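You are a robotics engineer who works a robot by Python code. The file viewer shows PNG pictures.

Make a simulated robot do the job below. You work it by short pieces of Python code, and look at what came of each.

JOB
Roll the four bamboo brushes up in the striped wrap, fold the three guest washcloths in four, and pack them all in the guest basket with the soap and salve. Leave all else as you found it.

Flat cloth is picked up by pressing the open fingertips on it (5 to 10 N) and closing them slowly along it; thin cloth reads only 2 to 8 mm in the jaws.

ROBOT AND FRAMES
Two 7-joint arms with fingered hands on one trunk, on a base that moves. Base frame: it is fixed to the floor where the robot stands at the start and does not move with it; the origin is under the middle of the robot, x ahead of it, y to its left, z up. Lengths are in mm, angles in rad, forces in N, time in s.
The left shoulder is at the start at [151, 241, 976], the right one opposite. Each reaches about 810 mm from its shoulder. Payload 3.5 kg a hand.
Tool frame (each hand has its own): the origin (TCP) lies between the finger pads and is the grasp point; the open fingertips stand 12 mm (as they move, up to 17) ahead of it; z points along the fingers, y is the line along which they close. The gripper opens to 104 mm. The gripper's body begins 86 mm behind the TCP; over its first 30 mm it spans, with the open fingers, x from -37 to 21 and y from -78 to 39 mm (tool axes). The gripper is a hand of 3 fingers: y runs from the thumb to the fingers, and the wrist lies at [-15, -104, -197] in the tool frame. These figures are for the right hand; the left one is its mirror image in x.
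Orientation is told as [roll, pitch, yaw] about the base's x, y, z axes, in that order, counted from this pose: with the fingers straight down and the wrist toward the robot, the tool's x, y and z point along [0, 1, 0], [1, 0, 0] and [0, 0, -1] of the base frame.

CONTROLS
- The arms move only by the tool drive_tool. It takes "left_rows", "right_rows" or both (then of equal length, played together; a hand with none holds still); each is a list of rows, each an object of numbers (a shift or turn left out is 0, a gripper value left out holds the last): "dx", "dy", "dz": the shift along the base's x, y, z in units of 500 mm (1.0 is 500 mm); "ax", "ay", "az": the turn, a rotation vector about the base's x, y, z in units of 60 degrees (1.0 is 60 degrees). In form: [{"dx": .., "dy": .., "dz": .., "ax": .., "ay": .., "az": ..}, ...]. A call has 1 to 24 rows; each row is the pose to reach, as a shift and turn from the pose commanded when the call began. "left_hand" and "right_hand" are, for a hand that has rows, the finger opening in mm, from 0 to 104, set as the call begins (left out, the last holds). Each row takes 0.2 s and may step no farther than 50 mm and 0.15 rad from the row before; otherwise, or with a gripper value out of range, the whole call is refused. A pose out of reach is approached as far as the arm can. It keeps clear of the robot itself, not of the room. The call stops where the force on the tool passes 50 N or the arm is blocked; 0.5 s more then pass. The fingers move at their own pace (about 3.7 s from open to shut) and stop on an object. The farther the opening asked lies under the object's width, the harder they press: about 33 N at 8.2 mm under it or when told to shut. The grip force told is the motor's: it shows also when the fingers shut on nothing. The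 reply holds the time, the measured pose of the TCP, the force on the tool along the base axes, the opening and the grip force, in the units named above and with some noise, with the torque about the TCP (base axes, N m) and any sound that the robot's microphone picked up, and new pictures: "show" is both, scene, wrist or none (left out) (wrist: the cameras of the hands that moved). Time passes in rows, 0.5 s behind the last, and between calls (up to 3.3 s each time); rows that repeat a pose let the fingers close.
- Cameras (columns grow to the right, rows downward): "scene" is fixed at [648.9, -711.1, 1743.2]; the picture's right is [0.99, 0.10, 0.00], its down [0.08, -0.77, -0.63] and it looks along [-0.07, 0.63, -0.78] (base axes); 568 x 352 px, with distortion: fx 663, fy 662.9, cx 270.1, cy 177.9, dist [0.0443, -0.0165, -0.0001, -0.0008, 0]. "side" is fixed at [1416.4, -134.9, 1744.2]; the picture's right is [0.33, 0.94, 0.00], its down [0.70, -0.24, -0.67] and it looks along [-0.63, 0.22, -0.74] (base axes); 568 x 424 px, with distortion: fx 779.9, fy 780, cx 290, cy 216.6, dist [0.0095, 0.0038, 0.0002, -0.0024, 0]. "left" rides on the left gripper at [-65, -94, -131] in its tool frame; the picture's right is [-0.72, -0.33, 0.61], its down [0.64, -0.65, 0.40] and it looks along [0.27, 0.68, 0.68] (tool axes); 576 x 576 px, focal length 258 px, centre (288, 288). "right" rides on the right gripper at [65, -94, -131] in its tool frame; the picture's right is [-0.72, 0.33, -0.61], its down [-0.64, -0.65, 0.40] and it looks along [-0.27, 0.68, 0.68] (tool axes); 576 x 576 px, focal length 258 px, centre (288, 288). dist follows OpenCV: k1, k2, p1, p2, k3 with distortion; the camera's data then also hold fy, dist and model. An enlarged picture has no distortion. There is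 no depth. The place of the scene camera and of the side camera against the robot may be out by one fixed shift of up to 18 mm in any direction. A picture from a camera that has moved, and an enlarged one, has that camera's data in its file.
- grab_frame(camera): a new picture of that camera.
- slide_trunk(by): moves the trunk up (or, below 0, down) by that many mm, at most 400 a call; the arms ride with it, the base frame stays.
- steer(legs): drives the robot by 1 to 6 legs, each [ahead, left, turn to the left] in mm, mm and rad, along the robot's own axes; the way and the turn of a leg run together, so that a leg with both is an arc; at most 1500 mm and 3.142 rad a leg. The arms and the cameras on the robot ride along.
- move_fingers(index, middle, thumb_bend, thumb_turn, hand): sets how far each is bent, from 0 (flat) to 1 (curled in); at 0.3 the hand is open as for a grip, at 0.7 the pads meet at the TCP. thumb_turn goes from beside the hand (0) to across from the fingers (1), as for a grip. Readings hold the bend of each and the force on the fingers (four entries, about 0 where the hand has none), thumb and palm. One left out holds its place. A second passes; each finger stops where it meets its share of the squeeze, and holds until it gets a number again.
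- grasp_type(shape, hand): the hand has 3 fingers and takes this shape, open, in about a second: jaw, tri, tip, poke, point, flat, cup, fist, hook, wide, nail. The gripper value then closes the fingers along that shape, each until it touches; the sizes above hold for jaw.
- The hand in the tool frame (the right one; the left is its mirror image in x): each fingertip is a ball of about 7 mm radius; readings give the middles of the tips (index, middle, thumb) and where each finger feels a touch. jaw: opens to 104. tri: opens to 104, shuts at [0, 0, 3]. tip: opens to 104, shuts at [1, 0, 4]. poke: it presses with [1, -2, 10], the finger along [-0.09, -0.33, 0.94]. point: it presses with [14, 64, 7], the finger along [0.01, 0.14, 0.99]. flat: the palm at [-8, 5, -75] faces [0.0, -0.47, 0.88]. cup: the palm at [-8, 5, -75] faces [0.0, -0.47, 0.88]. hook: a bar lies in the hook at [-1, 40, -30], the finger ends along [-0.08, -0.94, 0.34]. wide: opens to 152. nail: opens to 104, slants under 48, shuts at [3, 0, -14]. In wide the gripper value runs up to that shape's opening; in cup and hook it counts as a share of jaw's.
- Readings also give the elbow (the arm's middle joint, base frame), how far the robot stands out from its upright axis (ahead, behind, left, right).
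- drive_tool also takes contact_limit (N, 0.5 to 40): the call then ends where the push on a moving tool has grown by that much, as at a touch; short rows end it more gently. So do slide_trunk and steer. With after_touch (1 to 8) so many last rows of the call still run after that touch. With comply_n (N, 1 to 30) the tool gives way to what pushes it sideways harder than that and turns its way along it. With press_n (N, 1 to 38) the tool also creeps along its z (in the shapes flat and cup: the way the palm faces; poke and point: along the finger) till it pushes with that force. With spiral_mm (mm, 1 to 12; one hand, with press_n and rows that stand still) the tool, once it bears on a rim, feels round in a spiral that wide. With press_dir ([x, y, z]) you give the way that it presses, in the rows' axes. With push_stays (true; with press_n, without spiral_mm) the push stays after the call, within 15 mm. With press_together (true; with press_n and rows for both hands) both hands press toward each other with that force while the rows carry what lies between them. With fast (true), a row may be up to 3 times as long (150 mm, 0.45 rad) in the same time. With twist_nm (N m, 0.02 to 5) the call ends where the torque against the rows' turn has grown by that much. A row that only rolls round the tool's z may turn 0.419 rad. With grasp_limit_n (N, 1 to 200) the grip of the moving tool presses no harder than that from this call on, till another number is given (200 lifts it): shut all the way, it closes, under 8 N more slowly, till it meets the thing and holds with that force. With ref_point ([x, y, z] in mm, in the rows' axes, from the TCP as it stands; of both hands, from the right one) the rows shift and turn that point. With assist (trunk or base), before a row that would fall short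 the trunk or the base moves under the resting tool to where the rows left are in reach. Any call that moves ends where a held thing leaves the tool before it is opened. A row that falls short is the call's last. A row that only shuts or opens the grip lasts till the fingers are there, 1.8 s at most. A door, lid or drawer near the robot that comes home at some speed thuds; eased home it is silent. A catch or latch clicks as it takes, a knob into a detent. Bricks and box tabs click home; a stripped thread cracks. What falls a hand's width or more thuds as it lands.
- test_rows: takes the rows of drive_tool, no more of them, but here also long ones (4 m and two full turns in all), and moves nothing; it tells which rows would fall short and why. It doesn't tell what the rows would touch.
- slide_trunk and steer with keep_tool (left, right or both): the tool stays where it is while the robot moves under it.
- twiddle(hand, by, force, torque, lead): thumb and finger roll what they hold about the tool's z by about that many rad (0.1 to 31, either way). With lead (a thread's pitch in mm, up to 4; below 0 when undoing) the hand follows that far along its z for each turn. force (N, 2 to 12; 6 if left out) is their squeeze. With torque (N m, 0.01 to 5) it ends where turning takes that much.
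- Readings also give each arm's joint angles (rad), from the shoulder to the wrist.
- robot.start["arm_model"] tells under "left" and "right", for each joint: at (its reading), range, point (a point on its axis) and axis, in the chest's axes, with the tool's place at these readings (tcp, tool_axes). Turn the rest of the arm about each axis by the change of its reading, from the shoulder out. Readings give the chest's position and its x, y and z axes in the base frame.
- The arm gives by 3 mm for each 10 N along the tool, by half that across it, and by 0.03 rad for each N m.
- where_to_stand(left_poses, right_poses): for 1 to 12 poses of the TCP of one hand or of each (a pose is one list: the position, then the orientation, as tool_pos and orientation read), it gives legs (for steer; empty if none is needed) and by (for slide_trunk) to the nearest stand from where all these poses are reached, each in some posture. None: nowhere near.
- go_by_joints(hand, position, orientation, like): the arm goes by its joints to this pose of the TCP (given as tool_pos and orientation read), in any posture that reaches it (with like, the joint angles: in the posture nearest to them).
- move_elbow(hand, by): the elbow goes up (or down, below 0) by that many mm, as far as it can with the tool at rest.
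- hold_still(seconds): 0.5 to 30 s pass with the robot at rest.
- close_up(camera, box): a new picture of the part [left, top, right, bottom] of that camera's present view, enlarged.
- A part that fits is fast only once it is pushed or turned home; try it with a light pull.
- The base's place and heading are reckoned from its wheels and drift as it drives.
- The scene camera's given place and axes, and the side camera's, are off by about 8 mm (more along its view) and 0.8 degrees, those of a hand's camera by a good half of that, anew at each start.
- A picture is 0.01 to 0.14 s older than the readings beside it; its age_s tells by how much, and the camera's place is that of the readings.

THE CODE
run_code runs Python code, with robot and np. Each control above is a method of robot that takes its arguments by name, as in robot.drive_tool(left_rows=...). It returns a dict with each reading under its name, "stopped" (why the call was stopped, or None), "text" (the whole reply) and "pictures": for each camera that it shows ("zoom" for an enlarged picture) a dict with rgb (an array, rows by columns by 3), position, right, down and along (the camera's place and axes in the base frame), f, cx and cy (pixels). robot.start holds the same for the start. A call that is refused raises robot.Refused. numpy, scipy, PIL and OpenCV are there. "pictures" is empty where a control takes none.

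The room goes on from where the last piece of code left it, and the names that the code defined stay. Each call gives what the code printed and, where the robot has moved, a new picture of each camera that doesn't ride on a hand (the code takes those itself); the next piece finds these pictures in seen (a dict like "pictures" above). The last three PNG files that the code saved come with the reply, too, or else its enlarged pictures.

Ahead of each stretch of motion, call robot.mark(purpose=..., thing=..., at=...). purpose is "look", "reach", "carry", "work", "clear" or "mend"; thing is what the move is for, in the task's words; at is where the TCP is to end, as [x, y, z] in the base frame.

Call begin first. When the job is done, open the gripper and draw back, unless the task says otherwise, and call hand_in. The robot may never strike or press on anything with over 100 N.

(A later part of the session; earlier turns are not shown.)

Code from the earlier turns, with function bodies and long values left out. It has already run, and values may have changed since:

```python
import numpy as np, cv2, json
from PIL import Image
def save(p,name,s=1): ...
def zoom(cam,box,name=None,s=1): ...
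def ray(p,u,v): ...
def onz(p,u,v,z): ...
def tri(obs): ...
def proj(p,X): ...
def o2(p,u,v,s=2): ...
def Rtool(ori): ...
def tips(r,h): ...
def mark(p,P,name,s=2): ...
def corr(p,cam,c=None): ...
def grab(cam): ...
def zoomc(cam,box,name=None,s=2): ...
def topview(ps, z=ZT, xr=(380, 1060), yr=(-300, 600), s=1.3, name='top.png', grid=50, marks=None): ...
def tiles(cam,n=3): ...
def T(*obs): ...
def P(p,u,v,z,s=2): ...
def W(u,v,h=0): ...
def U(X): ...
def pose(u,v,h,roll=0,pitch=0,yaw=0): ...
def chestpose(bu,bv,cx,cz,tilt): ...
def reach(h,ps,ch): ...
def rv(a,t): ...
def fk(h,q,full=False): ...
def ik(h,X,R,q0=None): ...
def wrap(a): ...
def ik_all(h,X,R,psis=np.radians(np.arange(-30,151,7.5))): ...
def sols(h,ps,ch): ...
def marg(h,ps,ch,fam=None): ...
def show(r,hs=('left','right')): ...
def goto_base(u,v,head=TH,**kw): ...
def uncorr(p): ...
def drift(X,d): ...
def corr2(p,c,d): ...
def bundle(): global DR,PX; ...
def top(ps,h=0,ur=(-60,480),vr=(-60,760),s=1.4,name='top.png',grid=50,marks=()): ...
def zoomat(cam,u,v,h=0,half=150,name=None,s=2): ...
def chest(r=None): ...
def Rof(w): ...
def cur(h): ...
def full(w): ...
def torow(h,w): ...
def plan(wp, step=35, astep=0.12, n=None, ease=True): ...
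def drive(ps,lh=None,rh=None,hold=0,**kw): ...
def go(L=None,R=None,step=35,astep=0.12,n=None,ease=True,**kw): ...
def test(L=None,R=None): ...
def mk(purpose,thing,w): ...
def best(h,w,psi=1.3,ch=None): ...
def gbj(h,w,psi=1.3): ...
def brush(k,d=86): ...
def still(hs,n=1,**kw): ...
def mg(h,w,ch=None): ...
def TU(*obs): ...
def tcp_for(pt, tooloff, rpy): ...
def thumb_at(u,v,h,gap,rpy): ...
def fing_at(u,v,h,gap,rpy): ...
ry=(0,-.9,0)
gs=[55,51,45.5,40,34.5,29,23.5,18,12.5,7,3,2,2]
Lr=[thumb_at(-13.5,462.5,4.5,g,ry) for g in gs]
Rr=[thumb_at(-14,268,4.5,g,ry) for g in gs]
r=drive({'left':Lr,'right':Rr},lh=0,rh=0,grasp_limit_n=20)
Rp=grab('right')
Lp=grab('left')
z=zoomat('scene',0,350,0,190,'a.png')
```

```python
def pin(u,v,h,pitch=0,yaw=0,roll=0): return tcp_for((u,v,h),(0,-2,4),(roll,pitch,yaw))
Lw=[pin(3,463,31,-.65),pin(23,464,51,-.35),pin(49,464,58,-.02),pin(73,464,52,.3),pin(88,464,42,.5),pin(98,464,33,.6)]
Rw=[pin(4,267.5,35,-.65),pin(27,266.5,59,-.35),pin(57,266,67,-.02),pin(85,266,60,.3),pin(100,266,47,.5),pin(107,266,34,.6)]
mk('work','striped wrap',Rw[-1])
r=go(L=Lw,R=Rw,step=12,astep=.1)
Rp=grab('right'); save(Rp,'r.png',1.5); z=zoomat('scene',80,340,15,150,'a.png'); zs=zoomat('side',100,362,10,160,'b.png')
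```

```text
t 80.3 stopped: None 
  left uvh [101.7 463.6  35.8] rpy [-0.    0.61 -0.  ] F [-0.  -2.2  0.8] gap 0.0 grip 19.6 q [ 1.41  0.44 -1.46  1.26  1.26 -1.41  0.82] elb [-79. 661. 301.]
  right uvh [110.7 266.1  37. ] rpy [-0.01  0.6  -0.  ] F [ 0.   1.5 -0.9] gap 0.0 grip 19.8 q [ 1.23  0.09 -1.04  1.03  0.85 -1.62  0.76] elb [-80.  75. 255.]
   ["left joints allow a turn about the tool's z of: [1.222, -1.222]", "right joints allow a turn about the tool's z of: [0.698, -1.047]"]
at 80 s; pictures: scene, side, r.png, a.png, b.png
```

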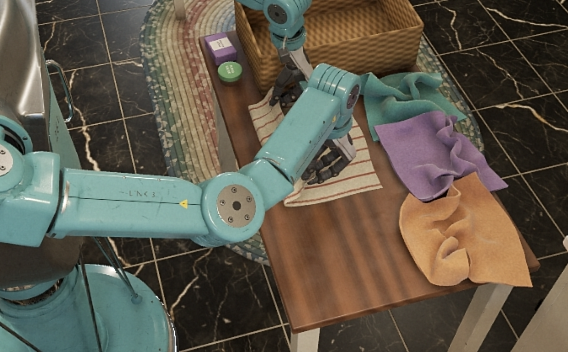

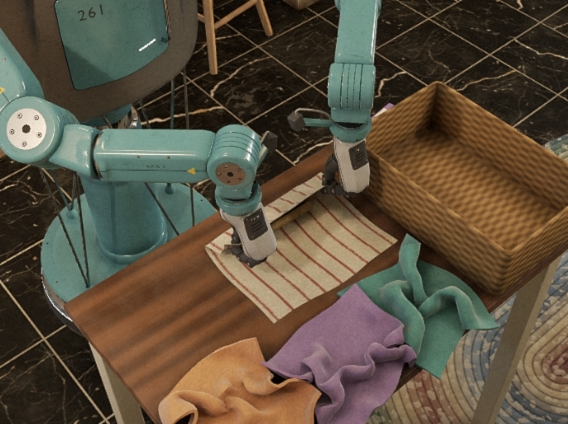

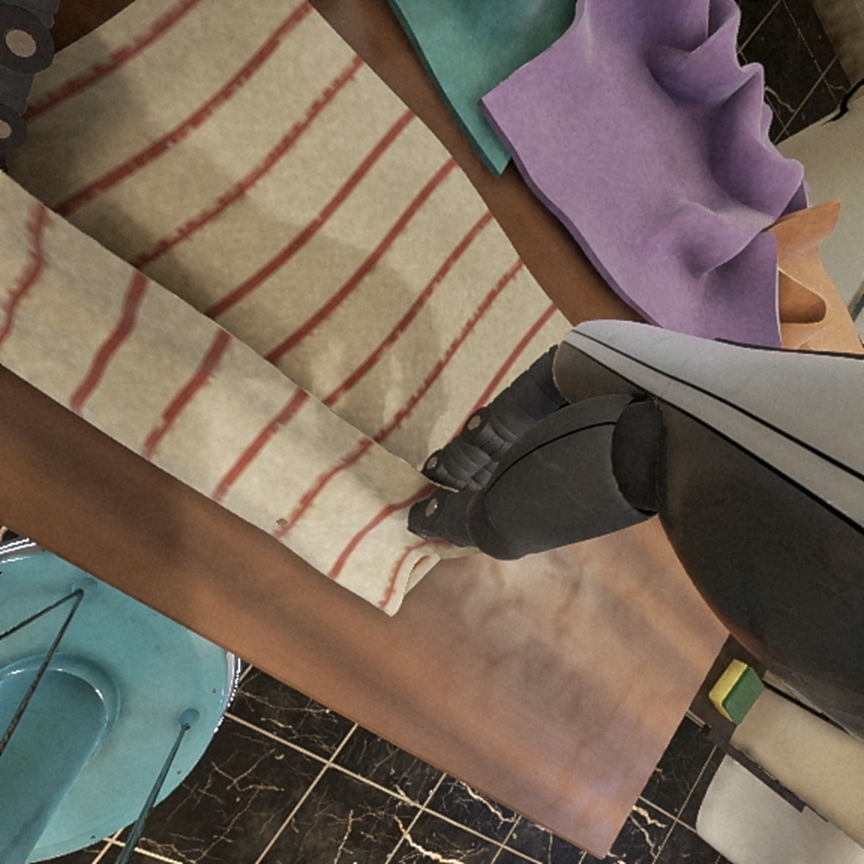

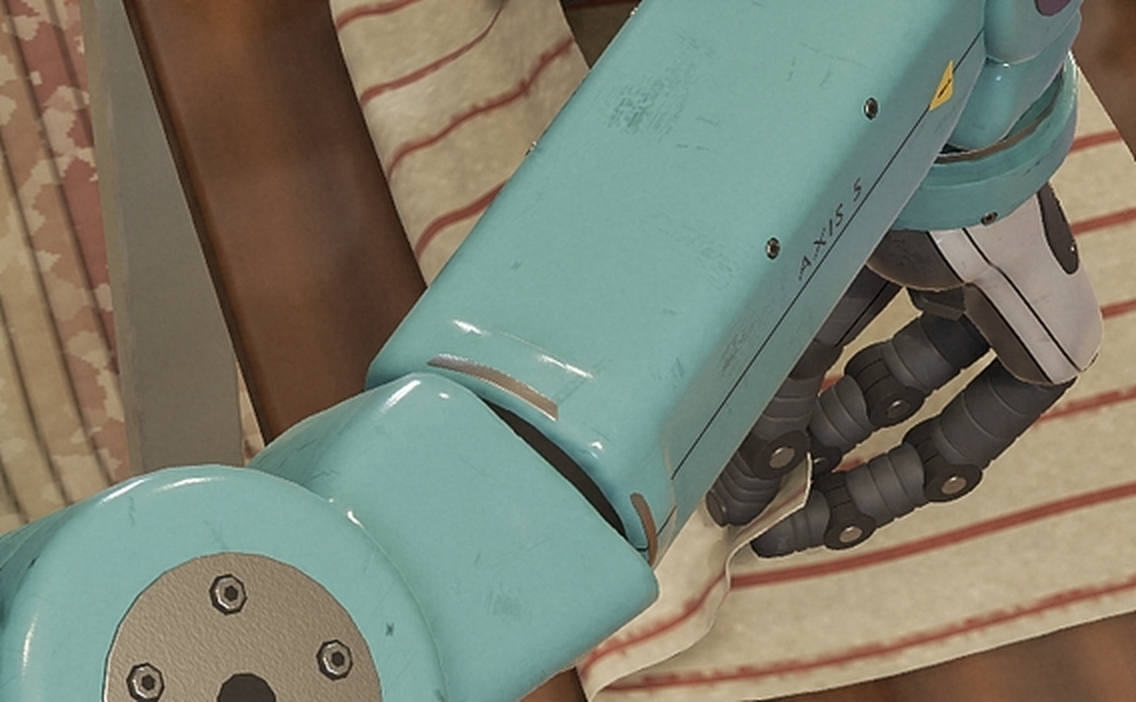

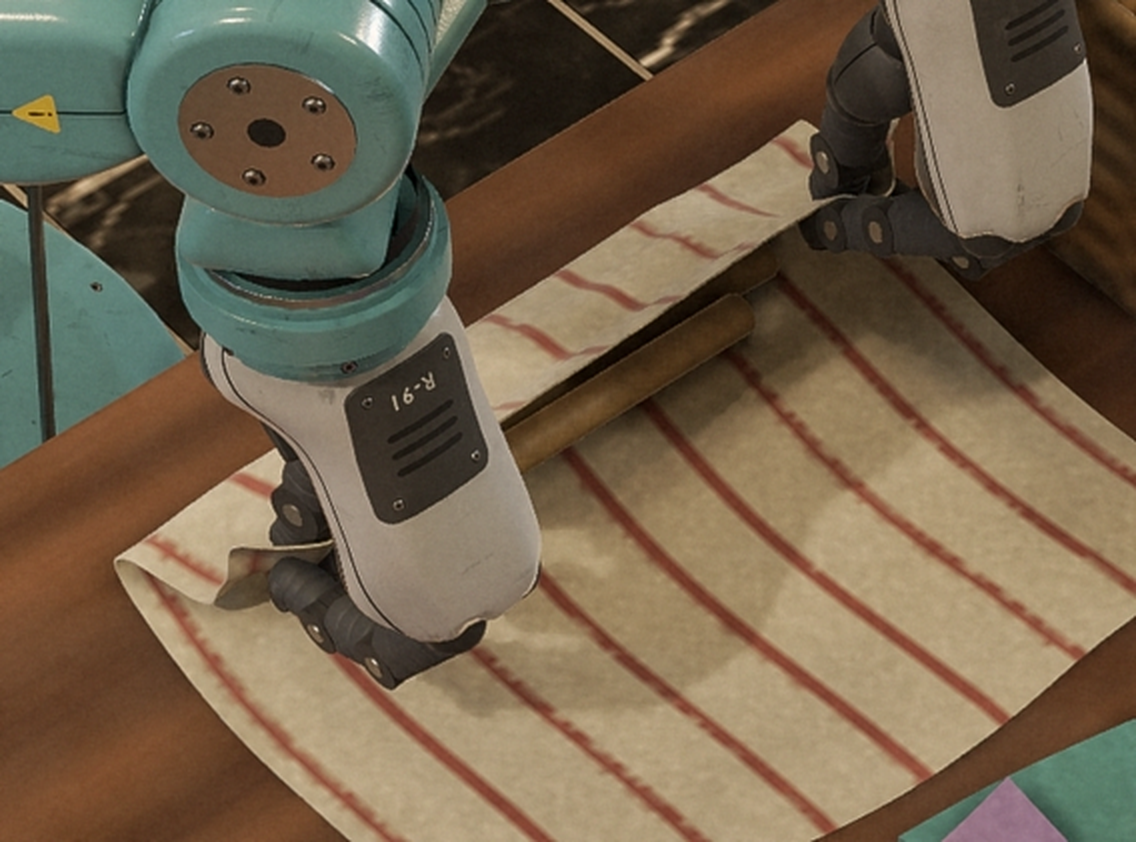

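```python
Lp=grab('left')
a=top([Rp],h=8,ur=(-10,190),vr=(200,520),s=3,name=None,grid=25); b=top([Lp],h=8,ur=(-10,190),vr=(200,520),s=3,name=None,grid=25)
Image.fromarray(np.vstack([a,b])).save('a.png')
_=top([zs],h=8,ur=(-10,190),vr=(200,520),s=3,name='b.png',grid=25)
```

```text
at 80 s; pictures: a.png, b.png
```

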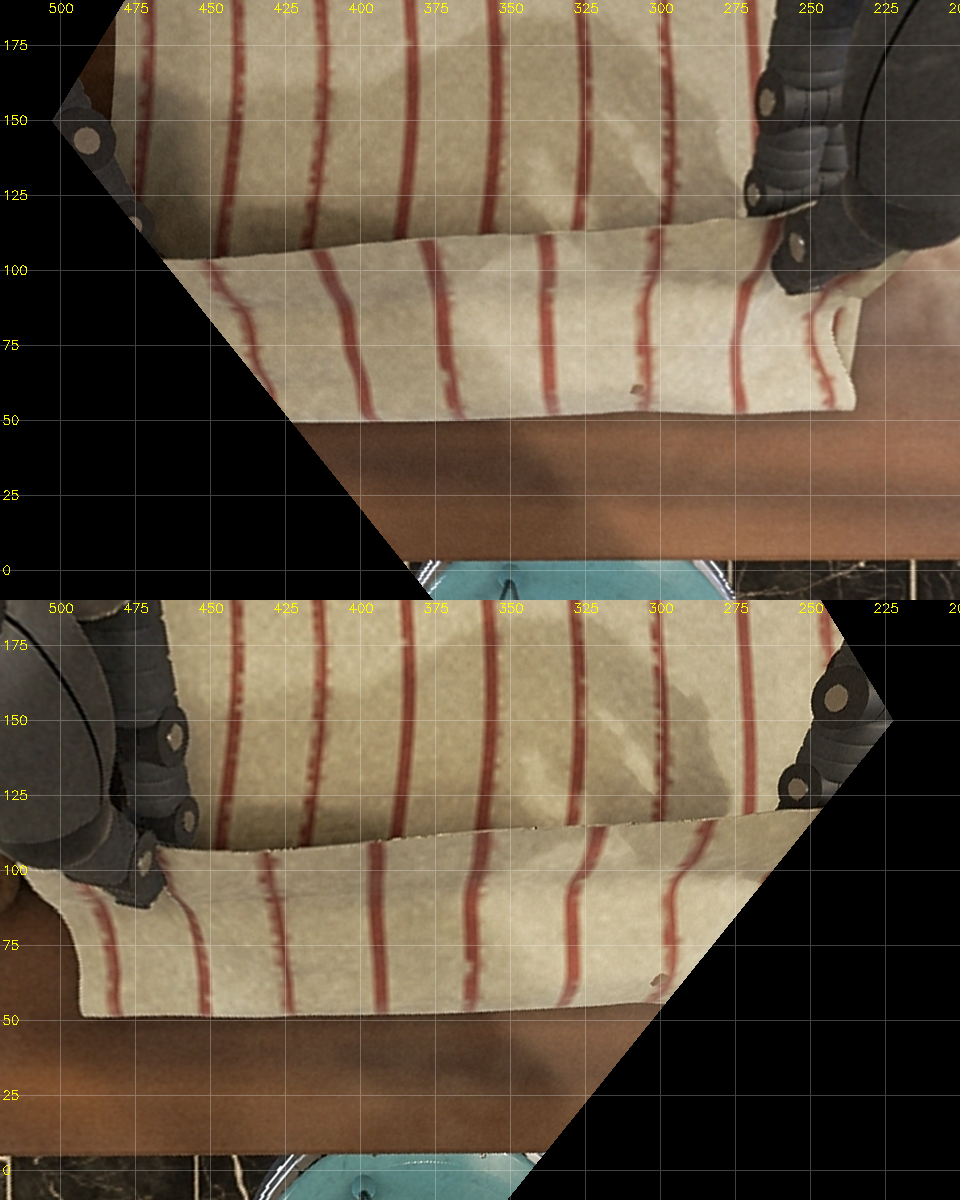

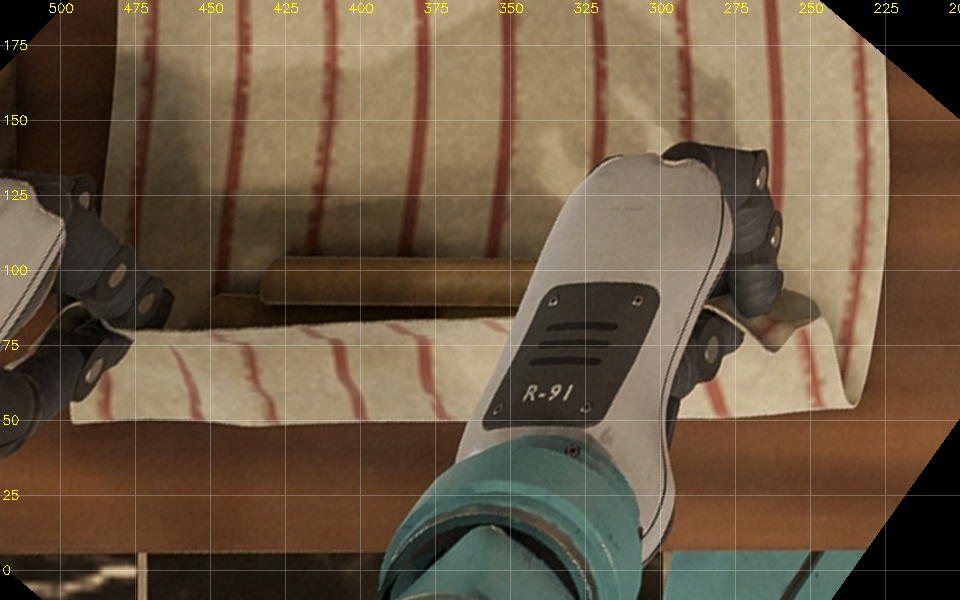

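```python
mk('work','striped wrap',pin(115,266,23,.6))
r=go(L=[pin(105,464,28,.6),pin(108,464,22,.6)],R=[pin(112,266,29,.6),pin(114,266,23,.6)],step=5,n=3)
cl,cr=cur('left'),cur('right'); mk('clear','striped wrap',(165,264,45))
d=[(0,1.5,0),(2,3.5,0),(7,6,0),(15,9,-.02),(28,13,-.07),(44,17,-.16),(60,20,-.28),(74,20,-.40),(86,16,-.52),(94,10,-.58)]
r=drive({'left':[cl+[a*1.06,-a*.05,b,0,p,0] for a,b,p in d],'right':[cr+[a,-a*.03,b,0,p,0] for a,b,p in d]},lh=42,rh=42)
Rp=grab('right'); Lp=grab('left'); z=zoomat('scene',120,340,15,200,'a.png'); zs=zoomat('side',140,362,10,190,'b.png'); save(Rp,'r.png',1.5)
```

```text
t 81.5 stopped: None 
  left uvh [111.9 464.5  24.1] rpy [0.01 0.6  0.  ] F [-0.1 -2.7  1.4] gap 0.0 grip 20.2 q [ 1.4   0.4  -1.46  1.18  1.24 -1.38  0.79] elb [-77. 652. 297.]
  right uvh [117.5 265.9  24.9] rpy [0.   0.59 0.  ] F [-0.7  1.8 -0.6] gap 0.0 grip 19.9 q [ 1.22  0.08 -1.05  0.98  0.84 -1.57  0.74] elb [-80.  80. 253.]
   ["left joints allow a turn about the tool's z of: [1.047, -1.047]", "right joints allow a turn about the tool's z of: [0.698, -1.047]"]
t 83.9 stopped: None 
  left uvh [212.  459.4  33.9] rpy [ 0.01  0.01 -0.  ] F [-0.4  0.9  0.5] gap 42.6 grip 0.1 q [ 1.39  0.45 -1.52  1.32  0.71 -1.03  1.09] elb [-84. 666. 294.]
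  right uvh [211.8 262.5  35.3] rpy [ 0.    0.02 -0.  ] F [-0.1  0.7 -0.3] gap 41.6 grip 0.0 q [ 1.2   0.18 -1.16  1.17  0.45 -1.21  0.95] elb [-88.  50. 243.]
   ["left joints allow a turn about the tool's z of: [1.222, -1.222]", "right joints allow a turn about the tool's z of: [0.873, -1.222]"]
at 84 s; pictures: scene, side, a.png, b.png, r.png
```

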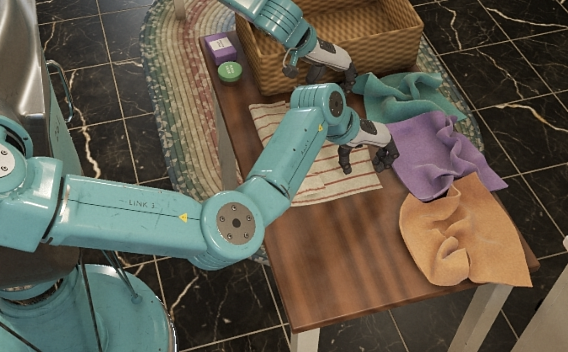

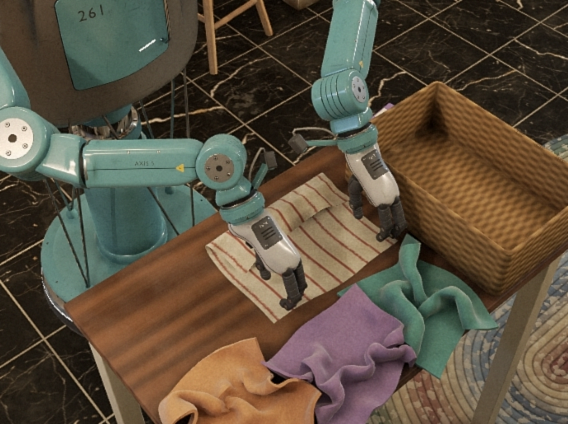

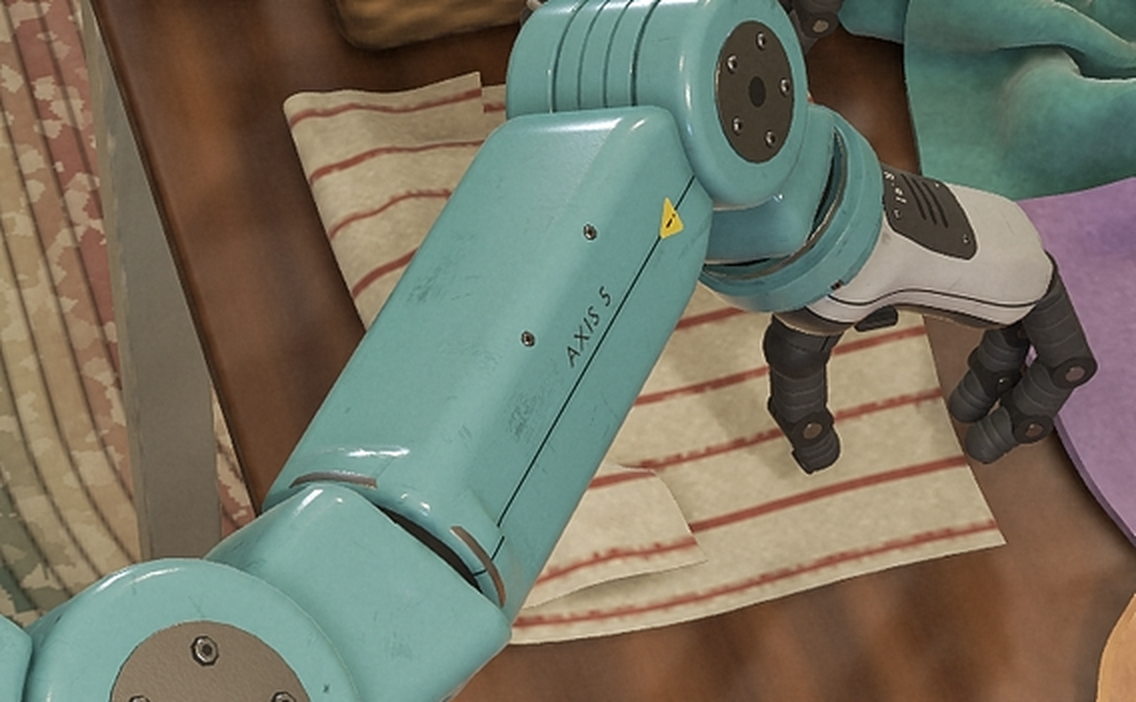

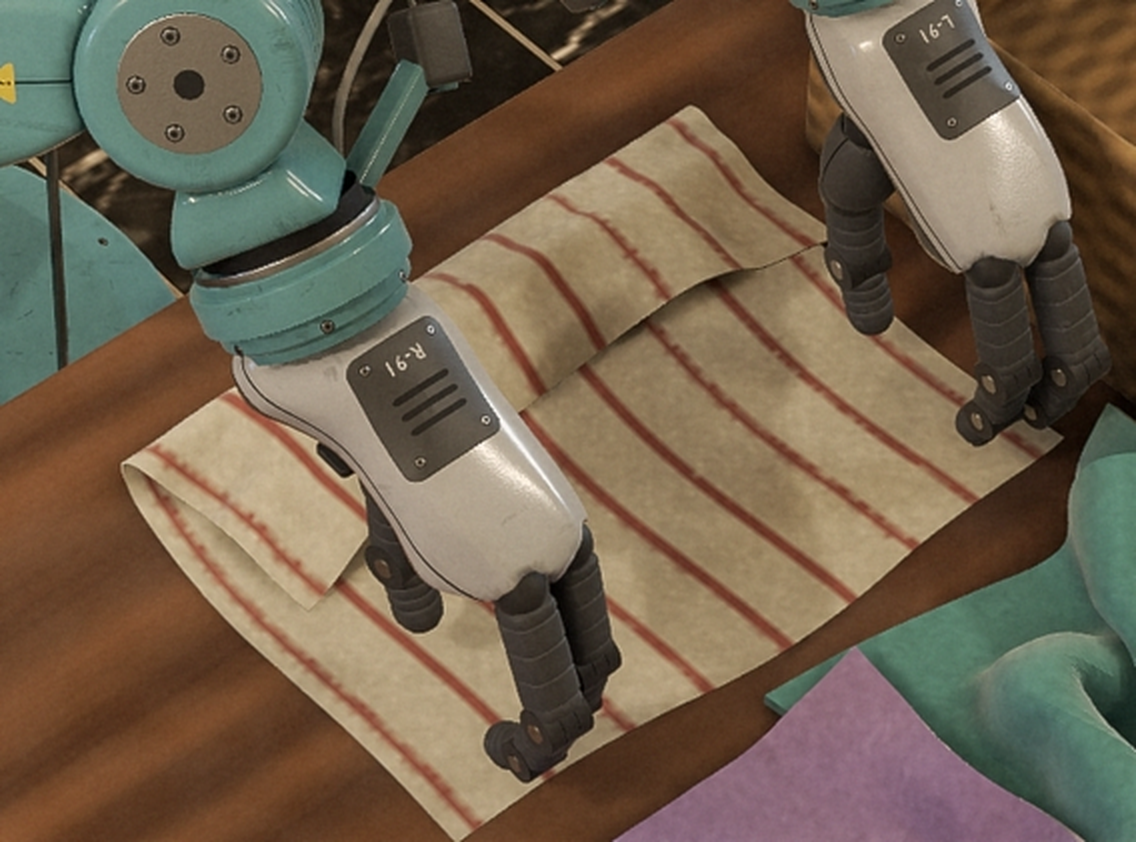

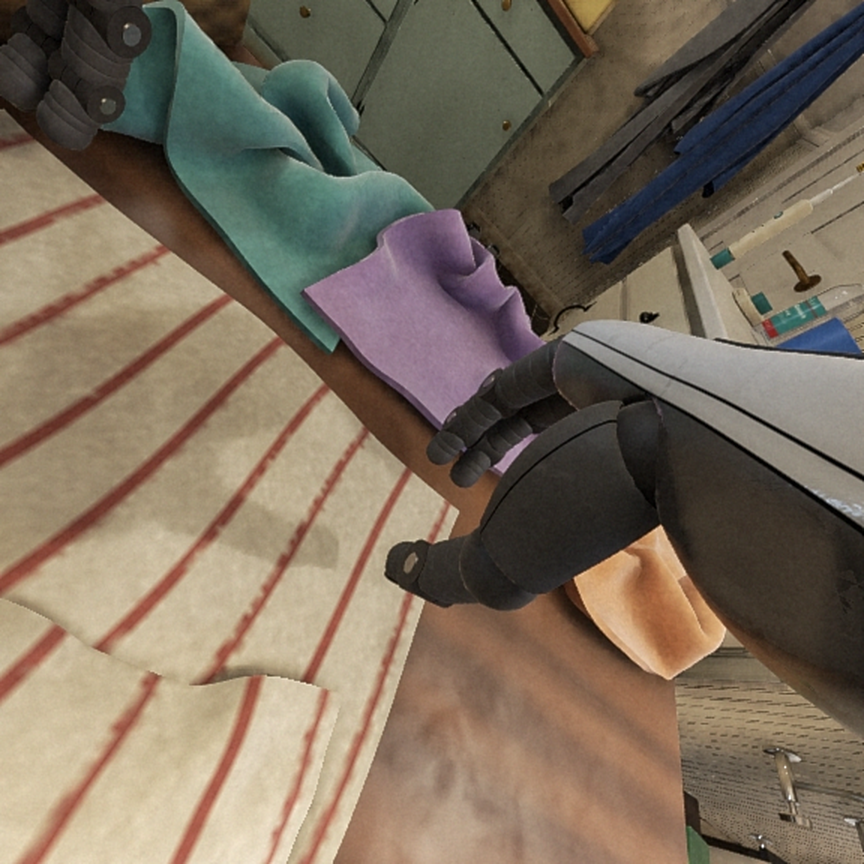

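```python
a=top([Lp,Rp],h=2,ur=(20,300),vr=(200,520),s=2,name=None,grid=25); b=top([zs],h=2,ur=(20,300),vr=(200,520),s=2,name=None,grid=25)
c=top([Lp],h=2,ur=(20,300),vr=(200,520),s=2,name=None,grid=25); d=top([z],h=2,ur=(20,300),vr=(200,520),s=2,name=None,grid=25)
Image.fromarray(np.vstack([np.hstack([a,b]),np.hstack([c,d])])).save('a.png')
for h in ('left','right'): print([U(t).round(1) for t in tips(r,h)])
```

```text
[array([239.6, 453.6,  30.2]), array([240.2, 469.8,  29.5]), array([183. , 459.4,  31.4])]
[array([239.5, 268.5,  31. ]), array([240.3, 251.5,  30.6]), array([182.6, 262. ,  32.1])]
at 84 s; pictures: a.png
```

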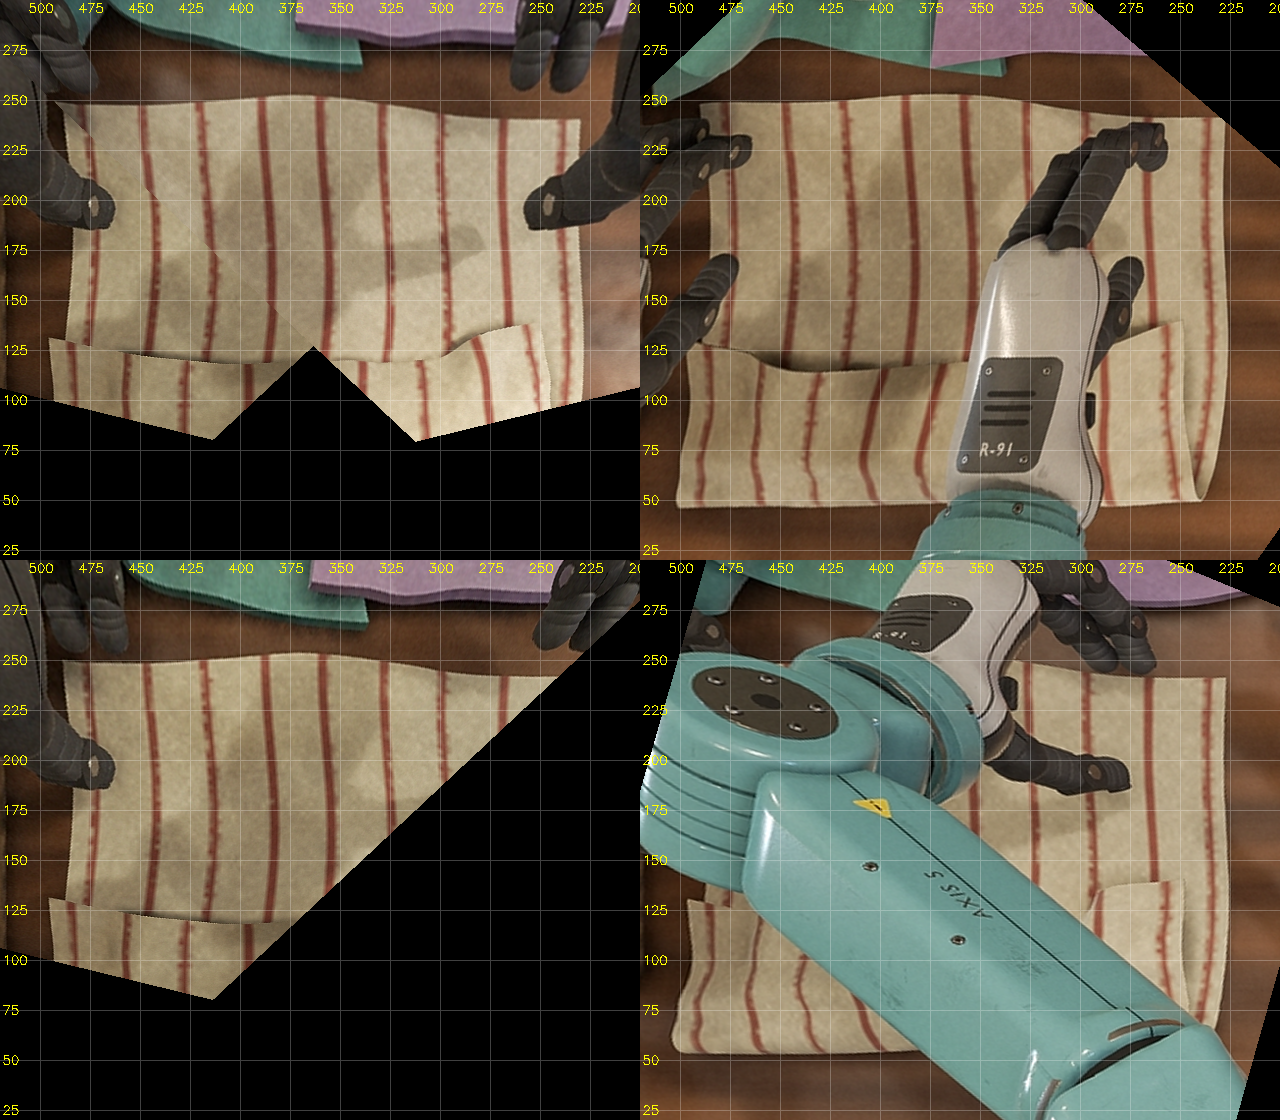

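```python
ry=(0,0,0); g0=37
wl=fing_at(244.5,457,8,g0,ry); wr=fing_at(237.5,262,8,g0,ry); print(wl,wr)
mk('reach','striped wrap',wr)
r=go(L=[wl+[0,0,8,0,0,0],wl],R=[wr+[0,0,8,0,0,0],wr],step=[8,3],lh=g0,rh=g0,hold=1)
for h in ('left','right'): print([U(t).round(1) for t in tips(r,h)])
save(grab('right'),'r.png',1.5); save(grab('left'),'l.png',1.5)
```

```text
[218.7 457.   12.    0.    0.    0. ] [211.7 262.   12.    0.    0.    0. ]
t 85.5 stopped: None 
  left uvh [218.5 457.1  12.9] rpy [-0.  0. -0.] F [0.3 1.  2.7] gap 35.2 grip 0.0 q [ 1.35  0.42 -1.52  1.24  0.68 -0.96  1.09] elb [-84. 657. 282.]
  right uvh [212.1 262.4  12.8] rpy [ 0. -0. -0.] F [ 0.2 -1.1  3.8] gap 36.8 grip 0.0 q [ 1.16  0.17 -1.17  1.14  0.4  -1.14  0.98] elb [-93.  54. 233.]
   ["left joints allow a turn about the tool's z of: [0.524, -1.047]", "right joints allow a turn about the tool's z of: [0.873, -1.222]"]
[array([243.7, 451.3,   8. ]), array([244.3, 468.3,   8.2]), array([192.2, 458.2,   9.7])]
[array([238. , 268. ,   9.1]), array([236.1, 251.2,   8.8]), array([185.9, 262.6,   9.7])]
at 86 s; pictures: scene, side, r.png, l.png
```

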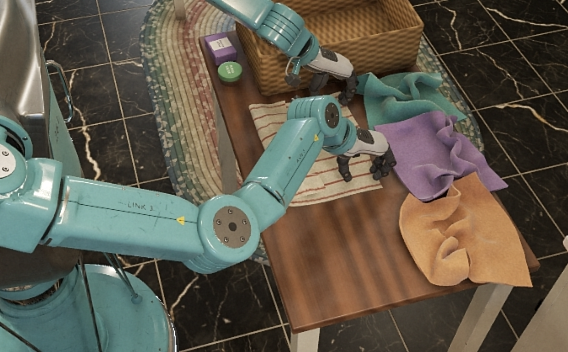

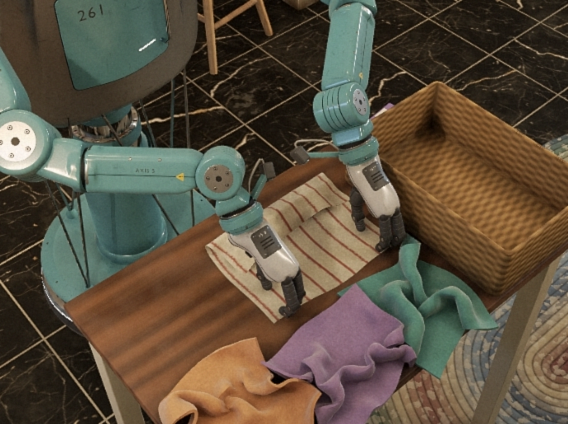

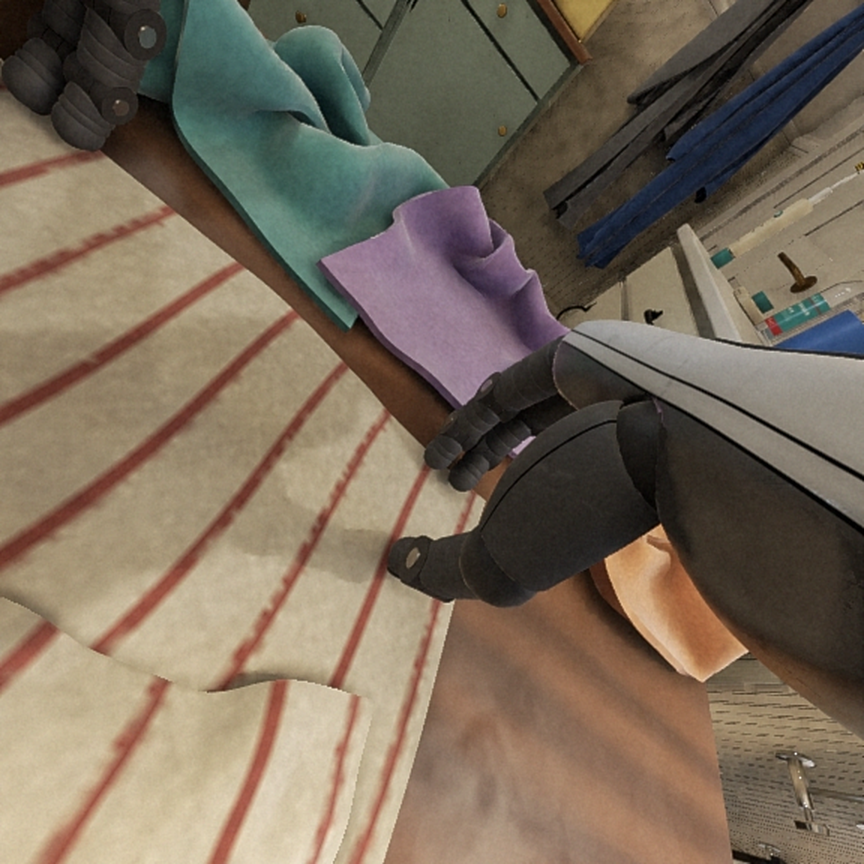

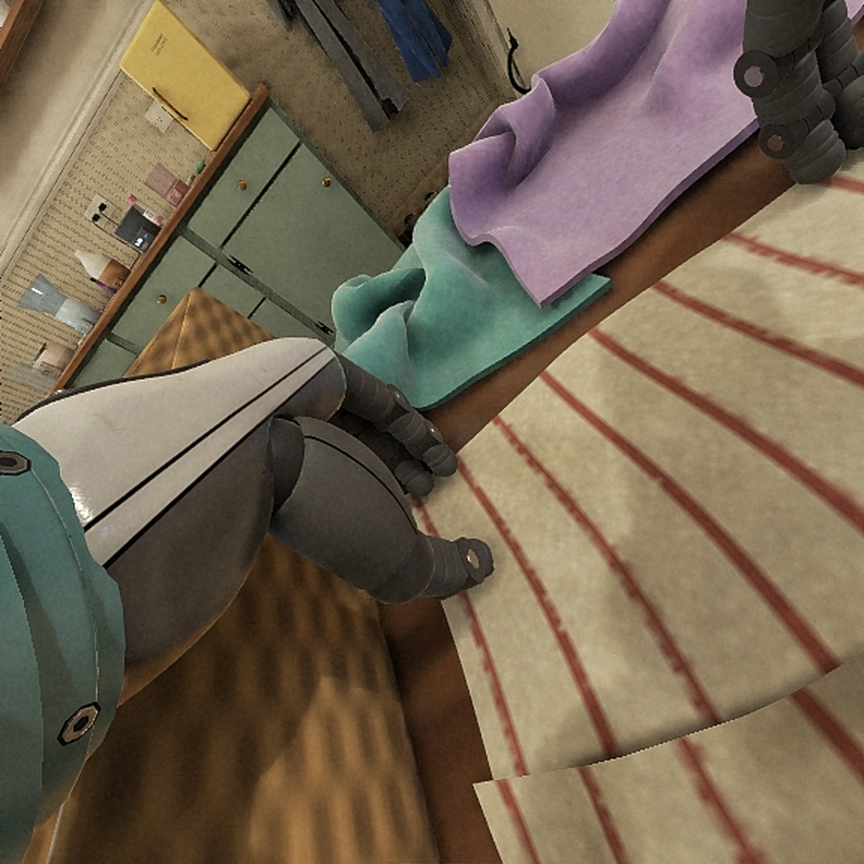

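```python
cl,cr=cur('left'),cur('right'); mk('work','striped wrap',cr+[-20,0,0,0,0,0])
du=[-1.5,-4.3,-7,-10,-12.8,-15.5,-18,-20,-20,-20]
r=drive({'left':[cl+[d,0,-1,0,0,0] for d in du],'right':[cr+[d,0,-.7,0,0,0] for d in du]},lh=0,rh=0)
for h in ('left','right'): print([U(t).round(1) for t in tips(r,h)])
save(grab('right'),'r.png',1.5); save(grab('left'),'l.png',1.5); z=zoomat('scene',200,290,10,120,'a.png')
```

```text
t 87.9 stopped: None 
  left uvh [198.9 456.8  12.6] rpy [-0.01  0.   -0.  ] F [ 0.4 -0.5  2.9] gap 0.0 grip 20.0 q [ 1.33  0.47 -1.52  1.35  0.64 -1.01  1.15] elb [-91. 670. 279.]
  right uvh [191.4 263.2  12.6] rpy [ 0. -0.  0.] F [0.3 1.9 3.6] gap 0.0 grip 19.5 q [ 1.12  0.22 -1.18  1.26  0.37 -1.2   1.02] elb [-100.   40.  224.]
   ["left joints allow a turn about the tool's z of: [0.698, -1.222]", "right joints allow a turn about the tool's z of: [1.047, -1.396]"]
[array([201.7, 450.8,   9. ]), array([197.8, 467.4,   9.5]), array([188.6, 456.5,   9.7])]
[array([191.6, 270.7,  10.1]), array([191.5, 252.9,   8.3]), array([183.2, 263.4,   9.5])]
at 88 s; pictures: scene, side, r.png, l.png, a.png
```

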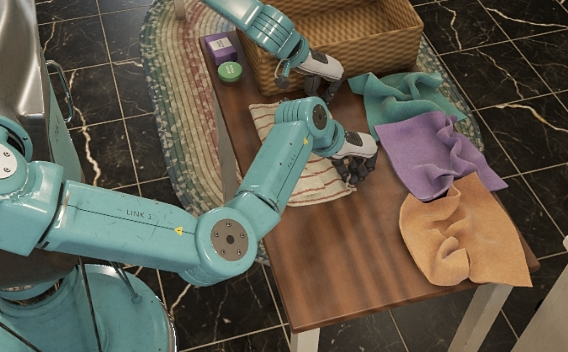

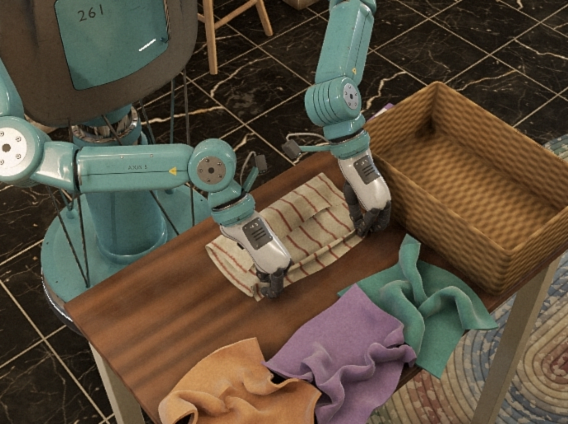

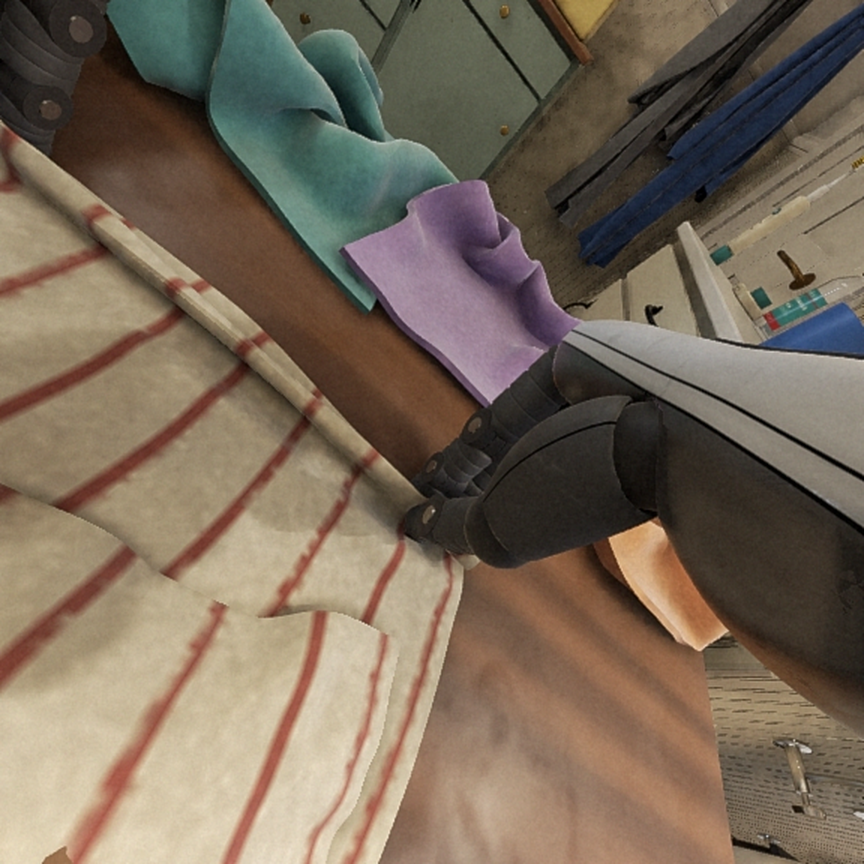

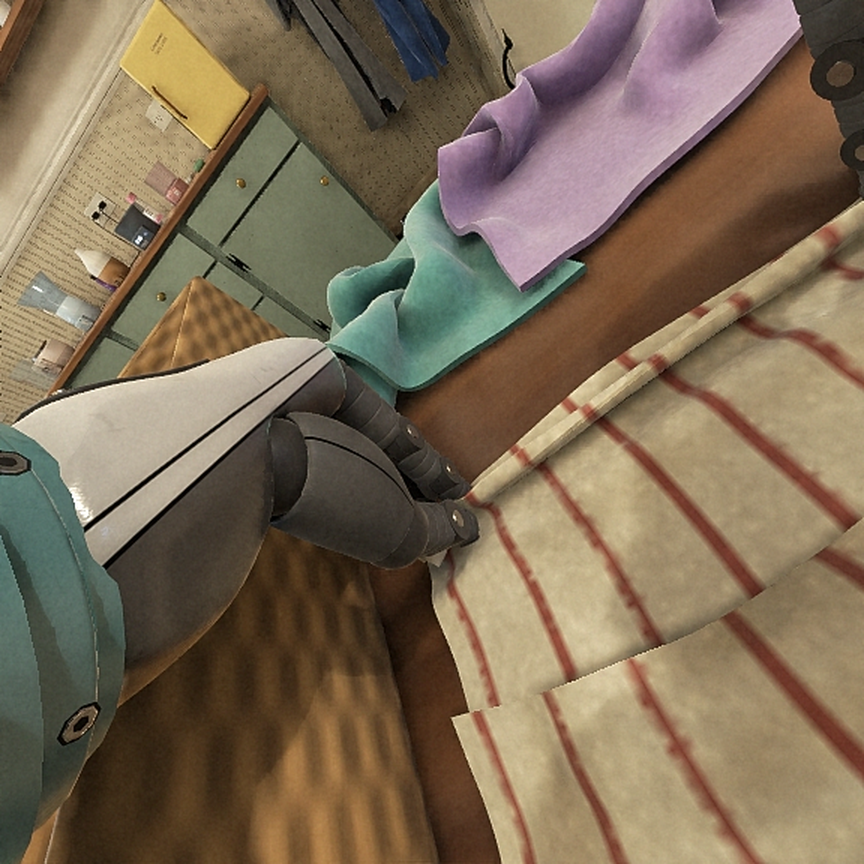

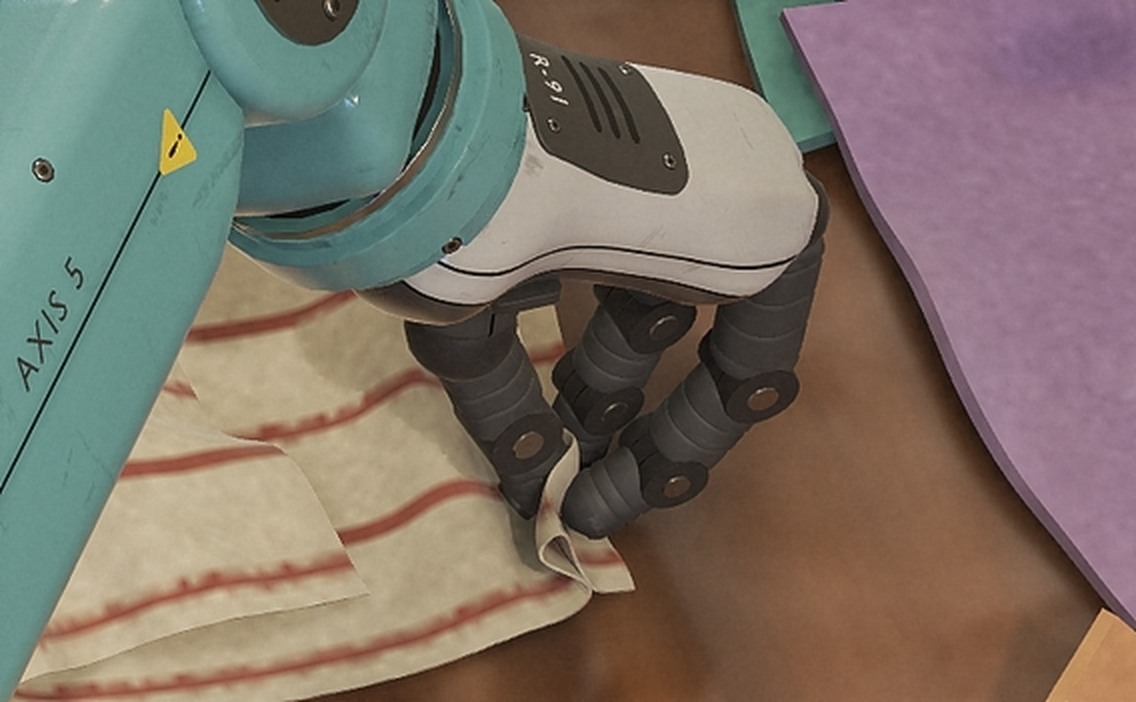

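```python
Rw=[pin(184,263,24,0),pin(175,263,48,-.05),pin(147,264,76,-.2),pin(109,265,86,-.35),pin(74,266,77,-.5),pin(51,266,54,-.65),pin(42,266,37,-.7)]
Lw=[pin(192,457,24,0),pin(181,458,51,-.05),pin(150,459,81,-.2),pin(109,460,91,-.35),pin(72,461,81,-.5),pin(47,461,56,-.65),pin(37,461,37,-.7)]
mk('work','striped wrap',Rw[-1])
r=go(L=Lw,R=Rw,step=14,astep=.1)
save(grab('right'),'r.png',1.5); z=zoomat('scene',70,340,15,170,'a.png'); zs=zoomat('side',80,362,10,170,'b.png')
```

```text
t 92.1 stopped: None 
  left uvh [ 34.6 461.3  40.6] rpy [-0.01 -0.7   0.01] F [ 1.1 -0.1 -2.2] gap 0.0 grip 20.1 q [ 0.98  0.73 -1.81  2.13 -0.7  -1.54  1.83] elb [-180.  740.  218.]
  right uvh [ 40.5 265.8  40.5] rpy [ 0.  -0.7 -0. ] F [0.  2.  0.9] gap 0.0 grip 19.6 q [ 0.78  0.45 -1.57  1.97 -0.75 -1.54  1.61] elb [-190.  -27.  159.]
   ["left joints allow a turn about the tool's z of: [1.92, -1.92]", "right joints allow a turn about the tool's z of: [1.571, -2.269]"]
at 92 s; pictures: scene, side, r.png, a.png, b.png
```

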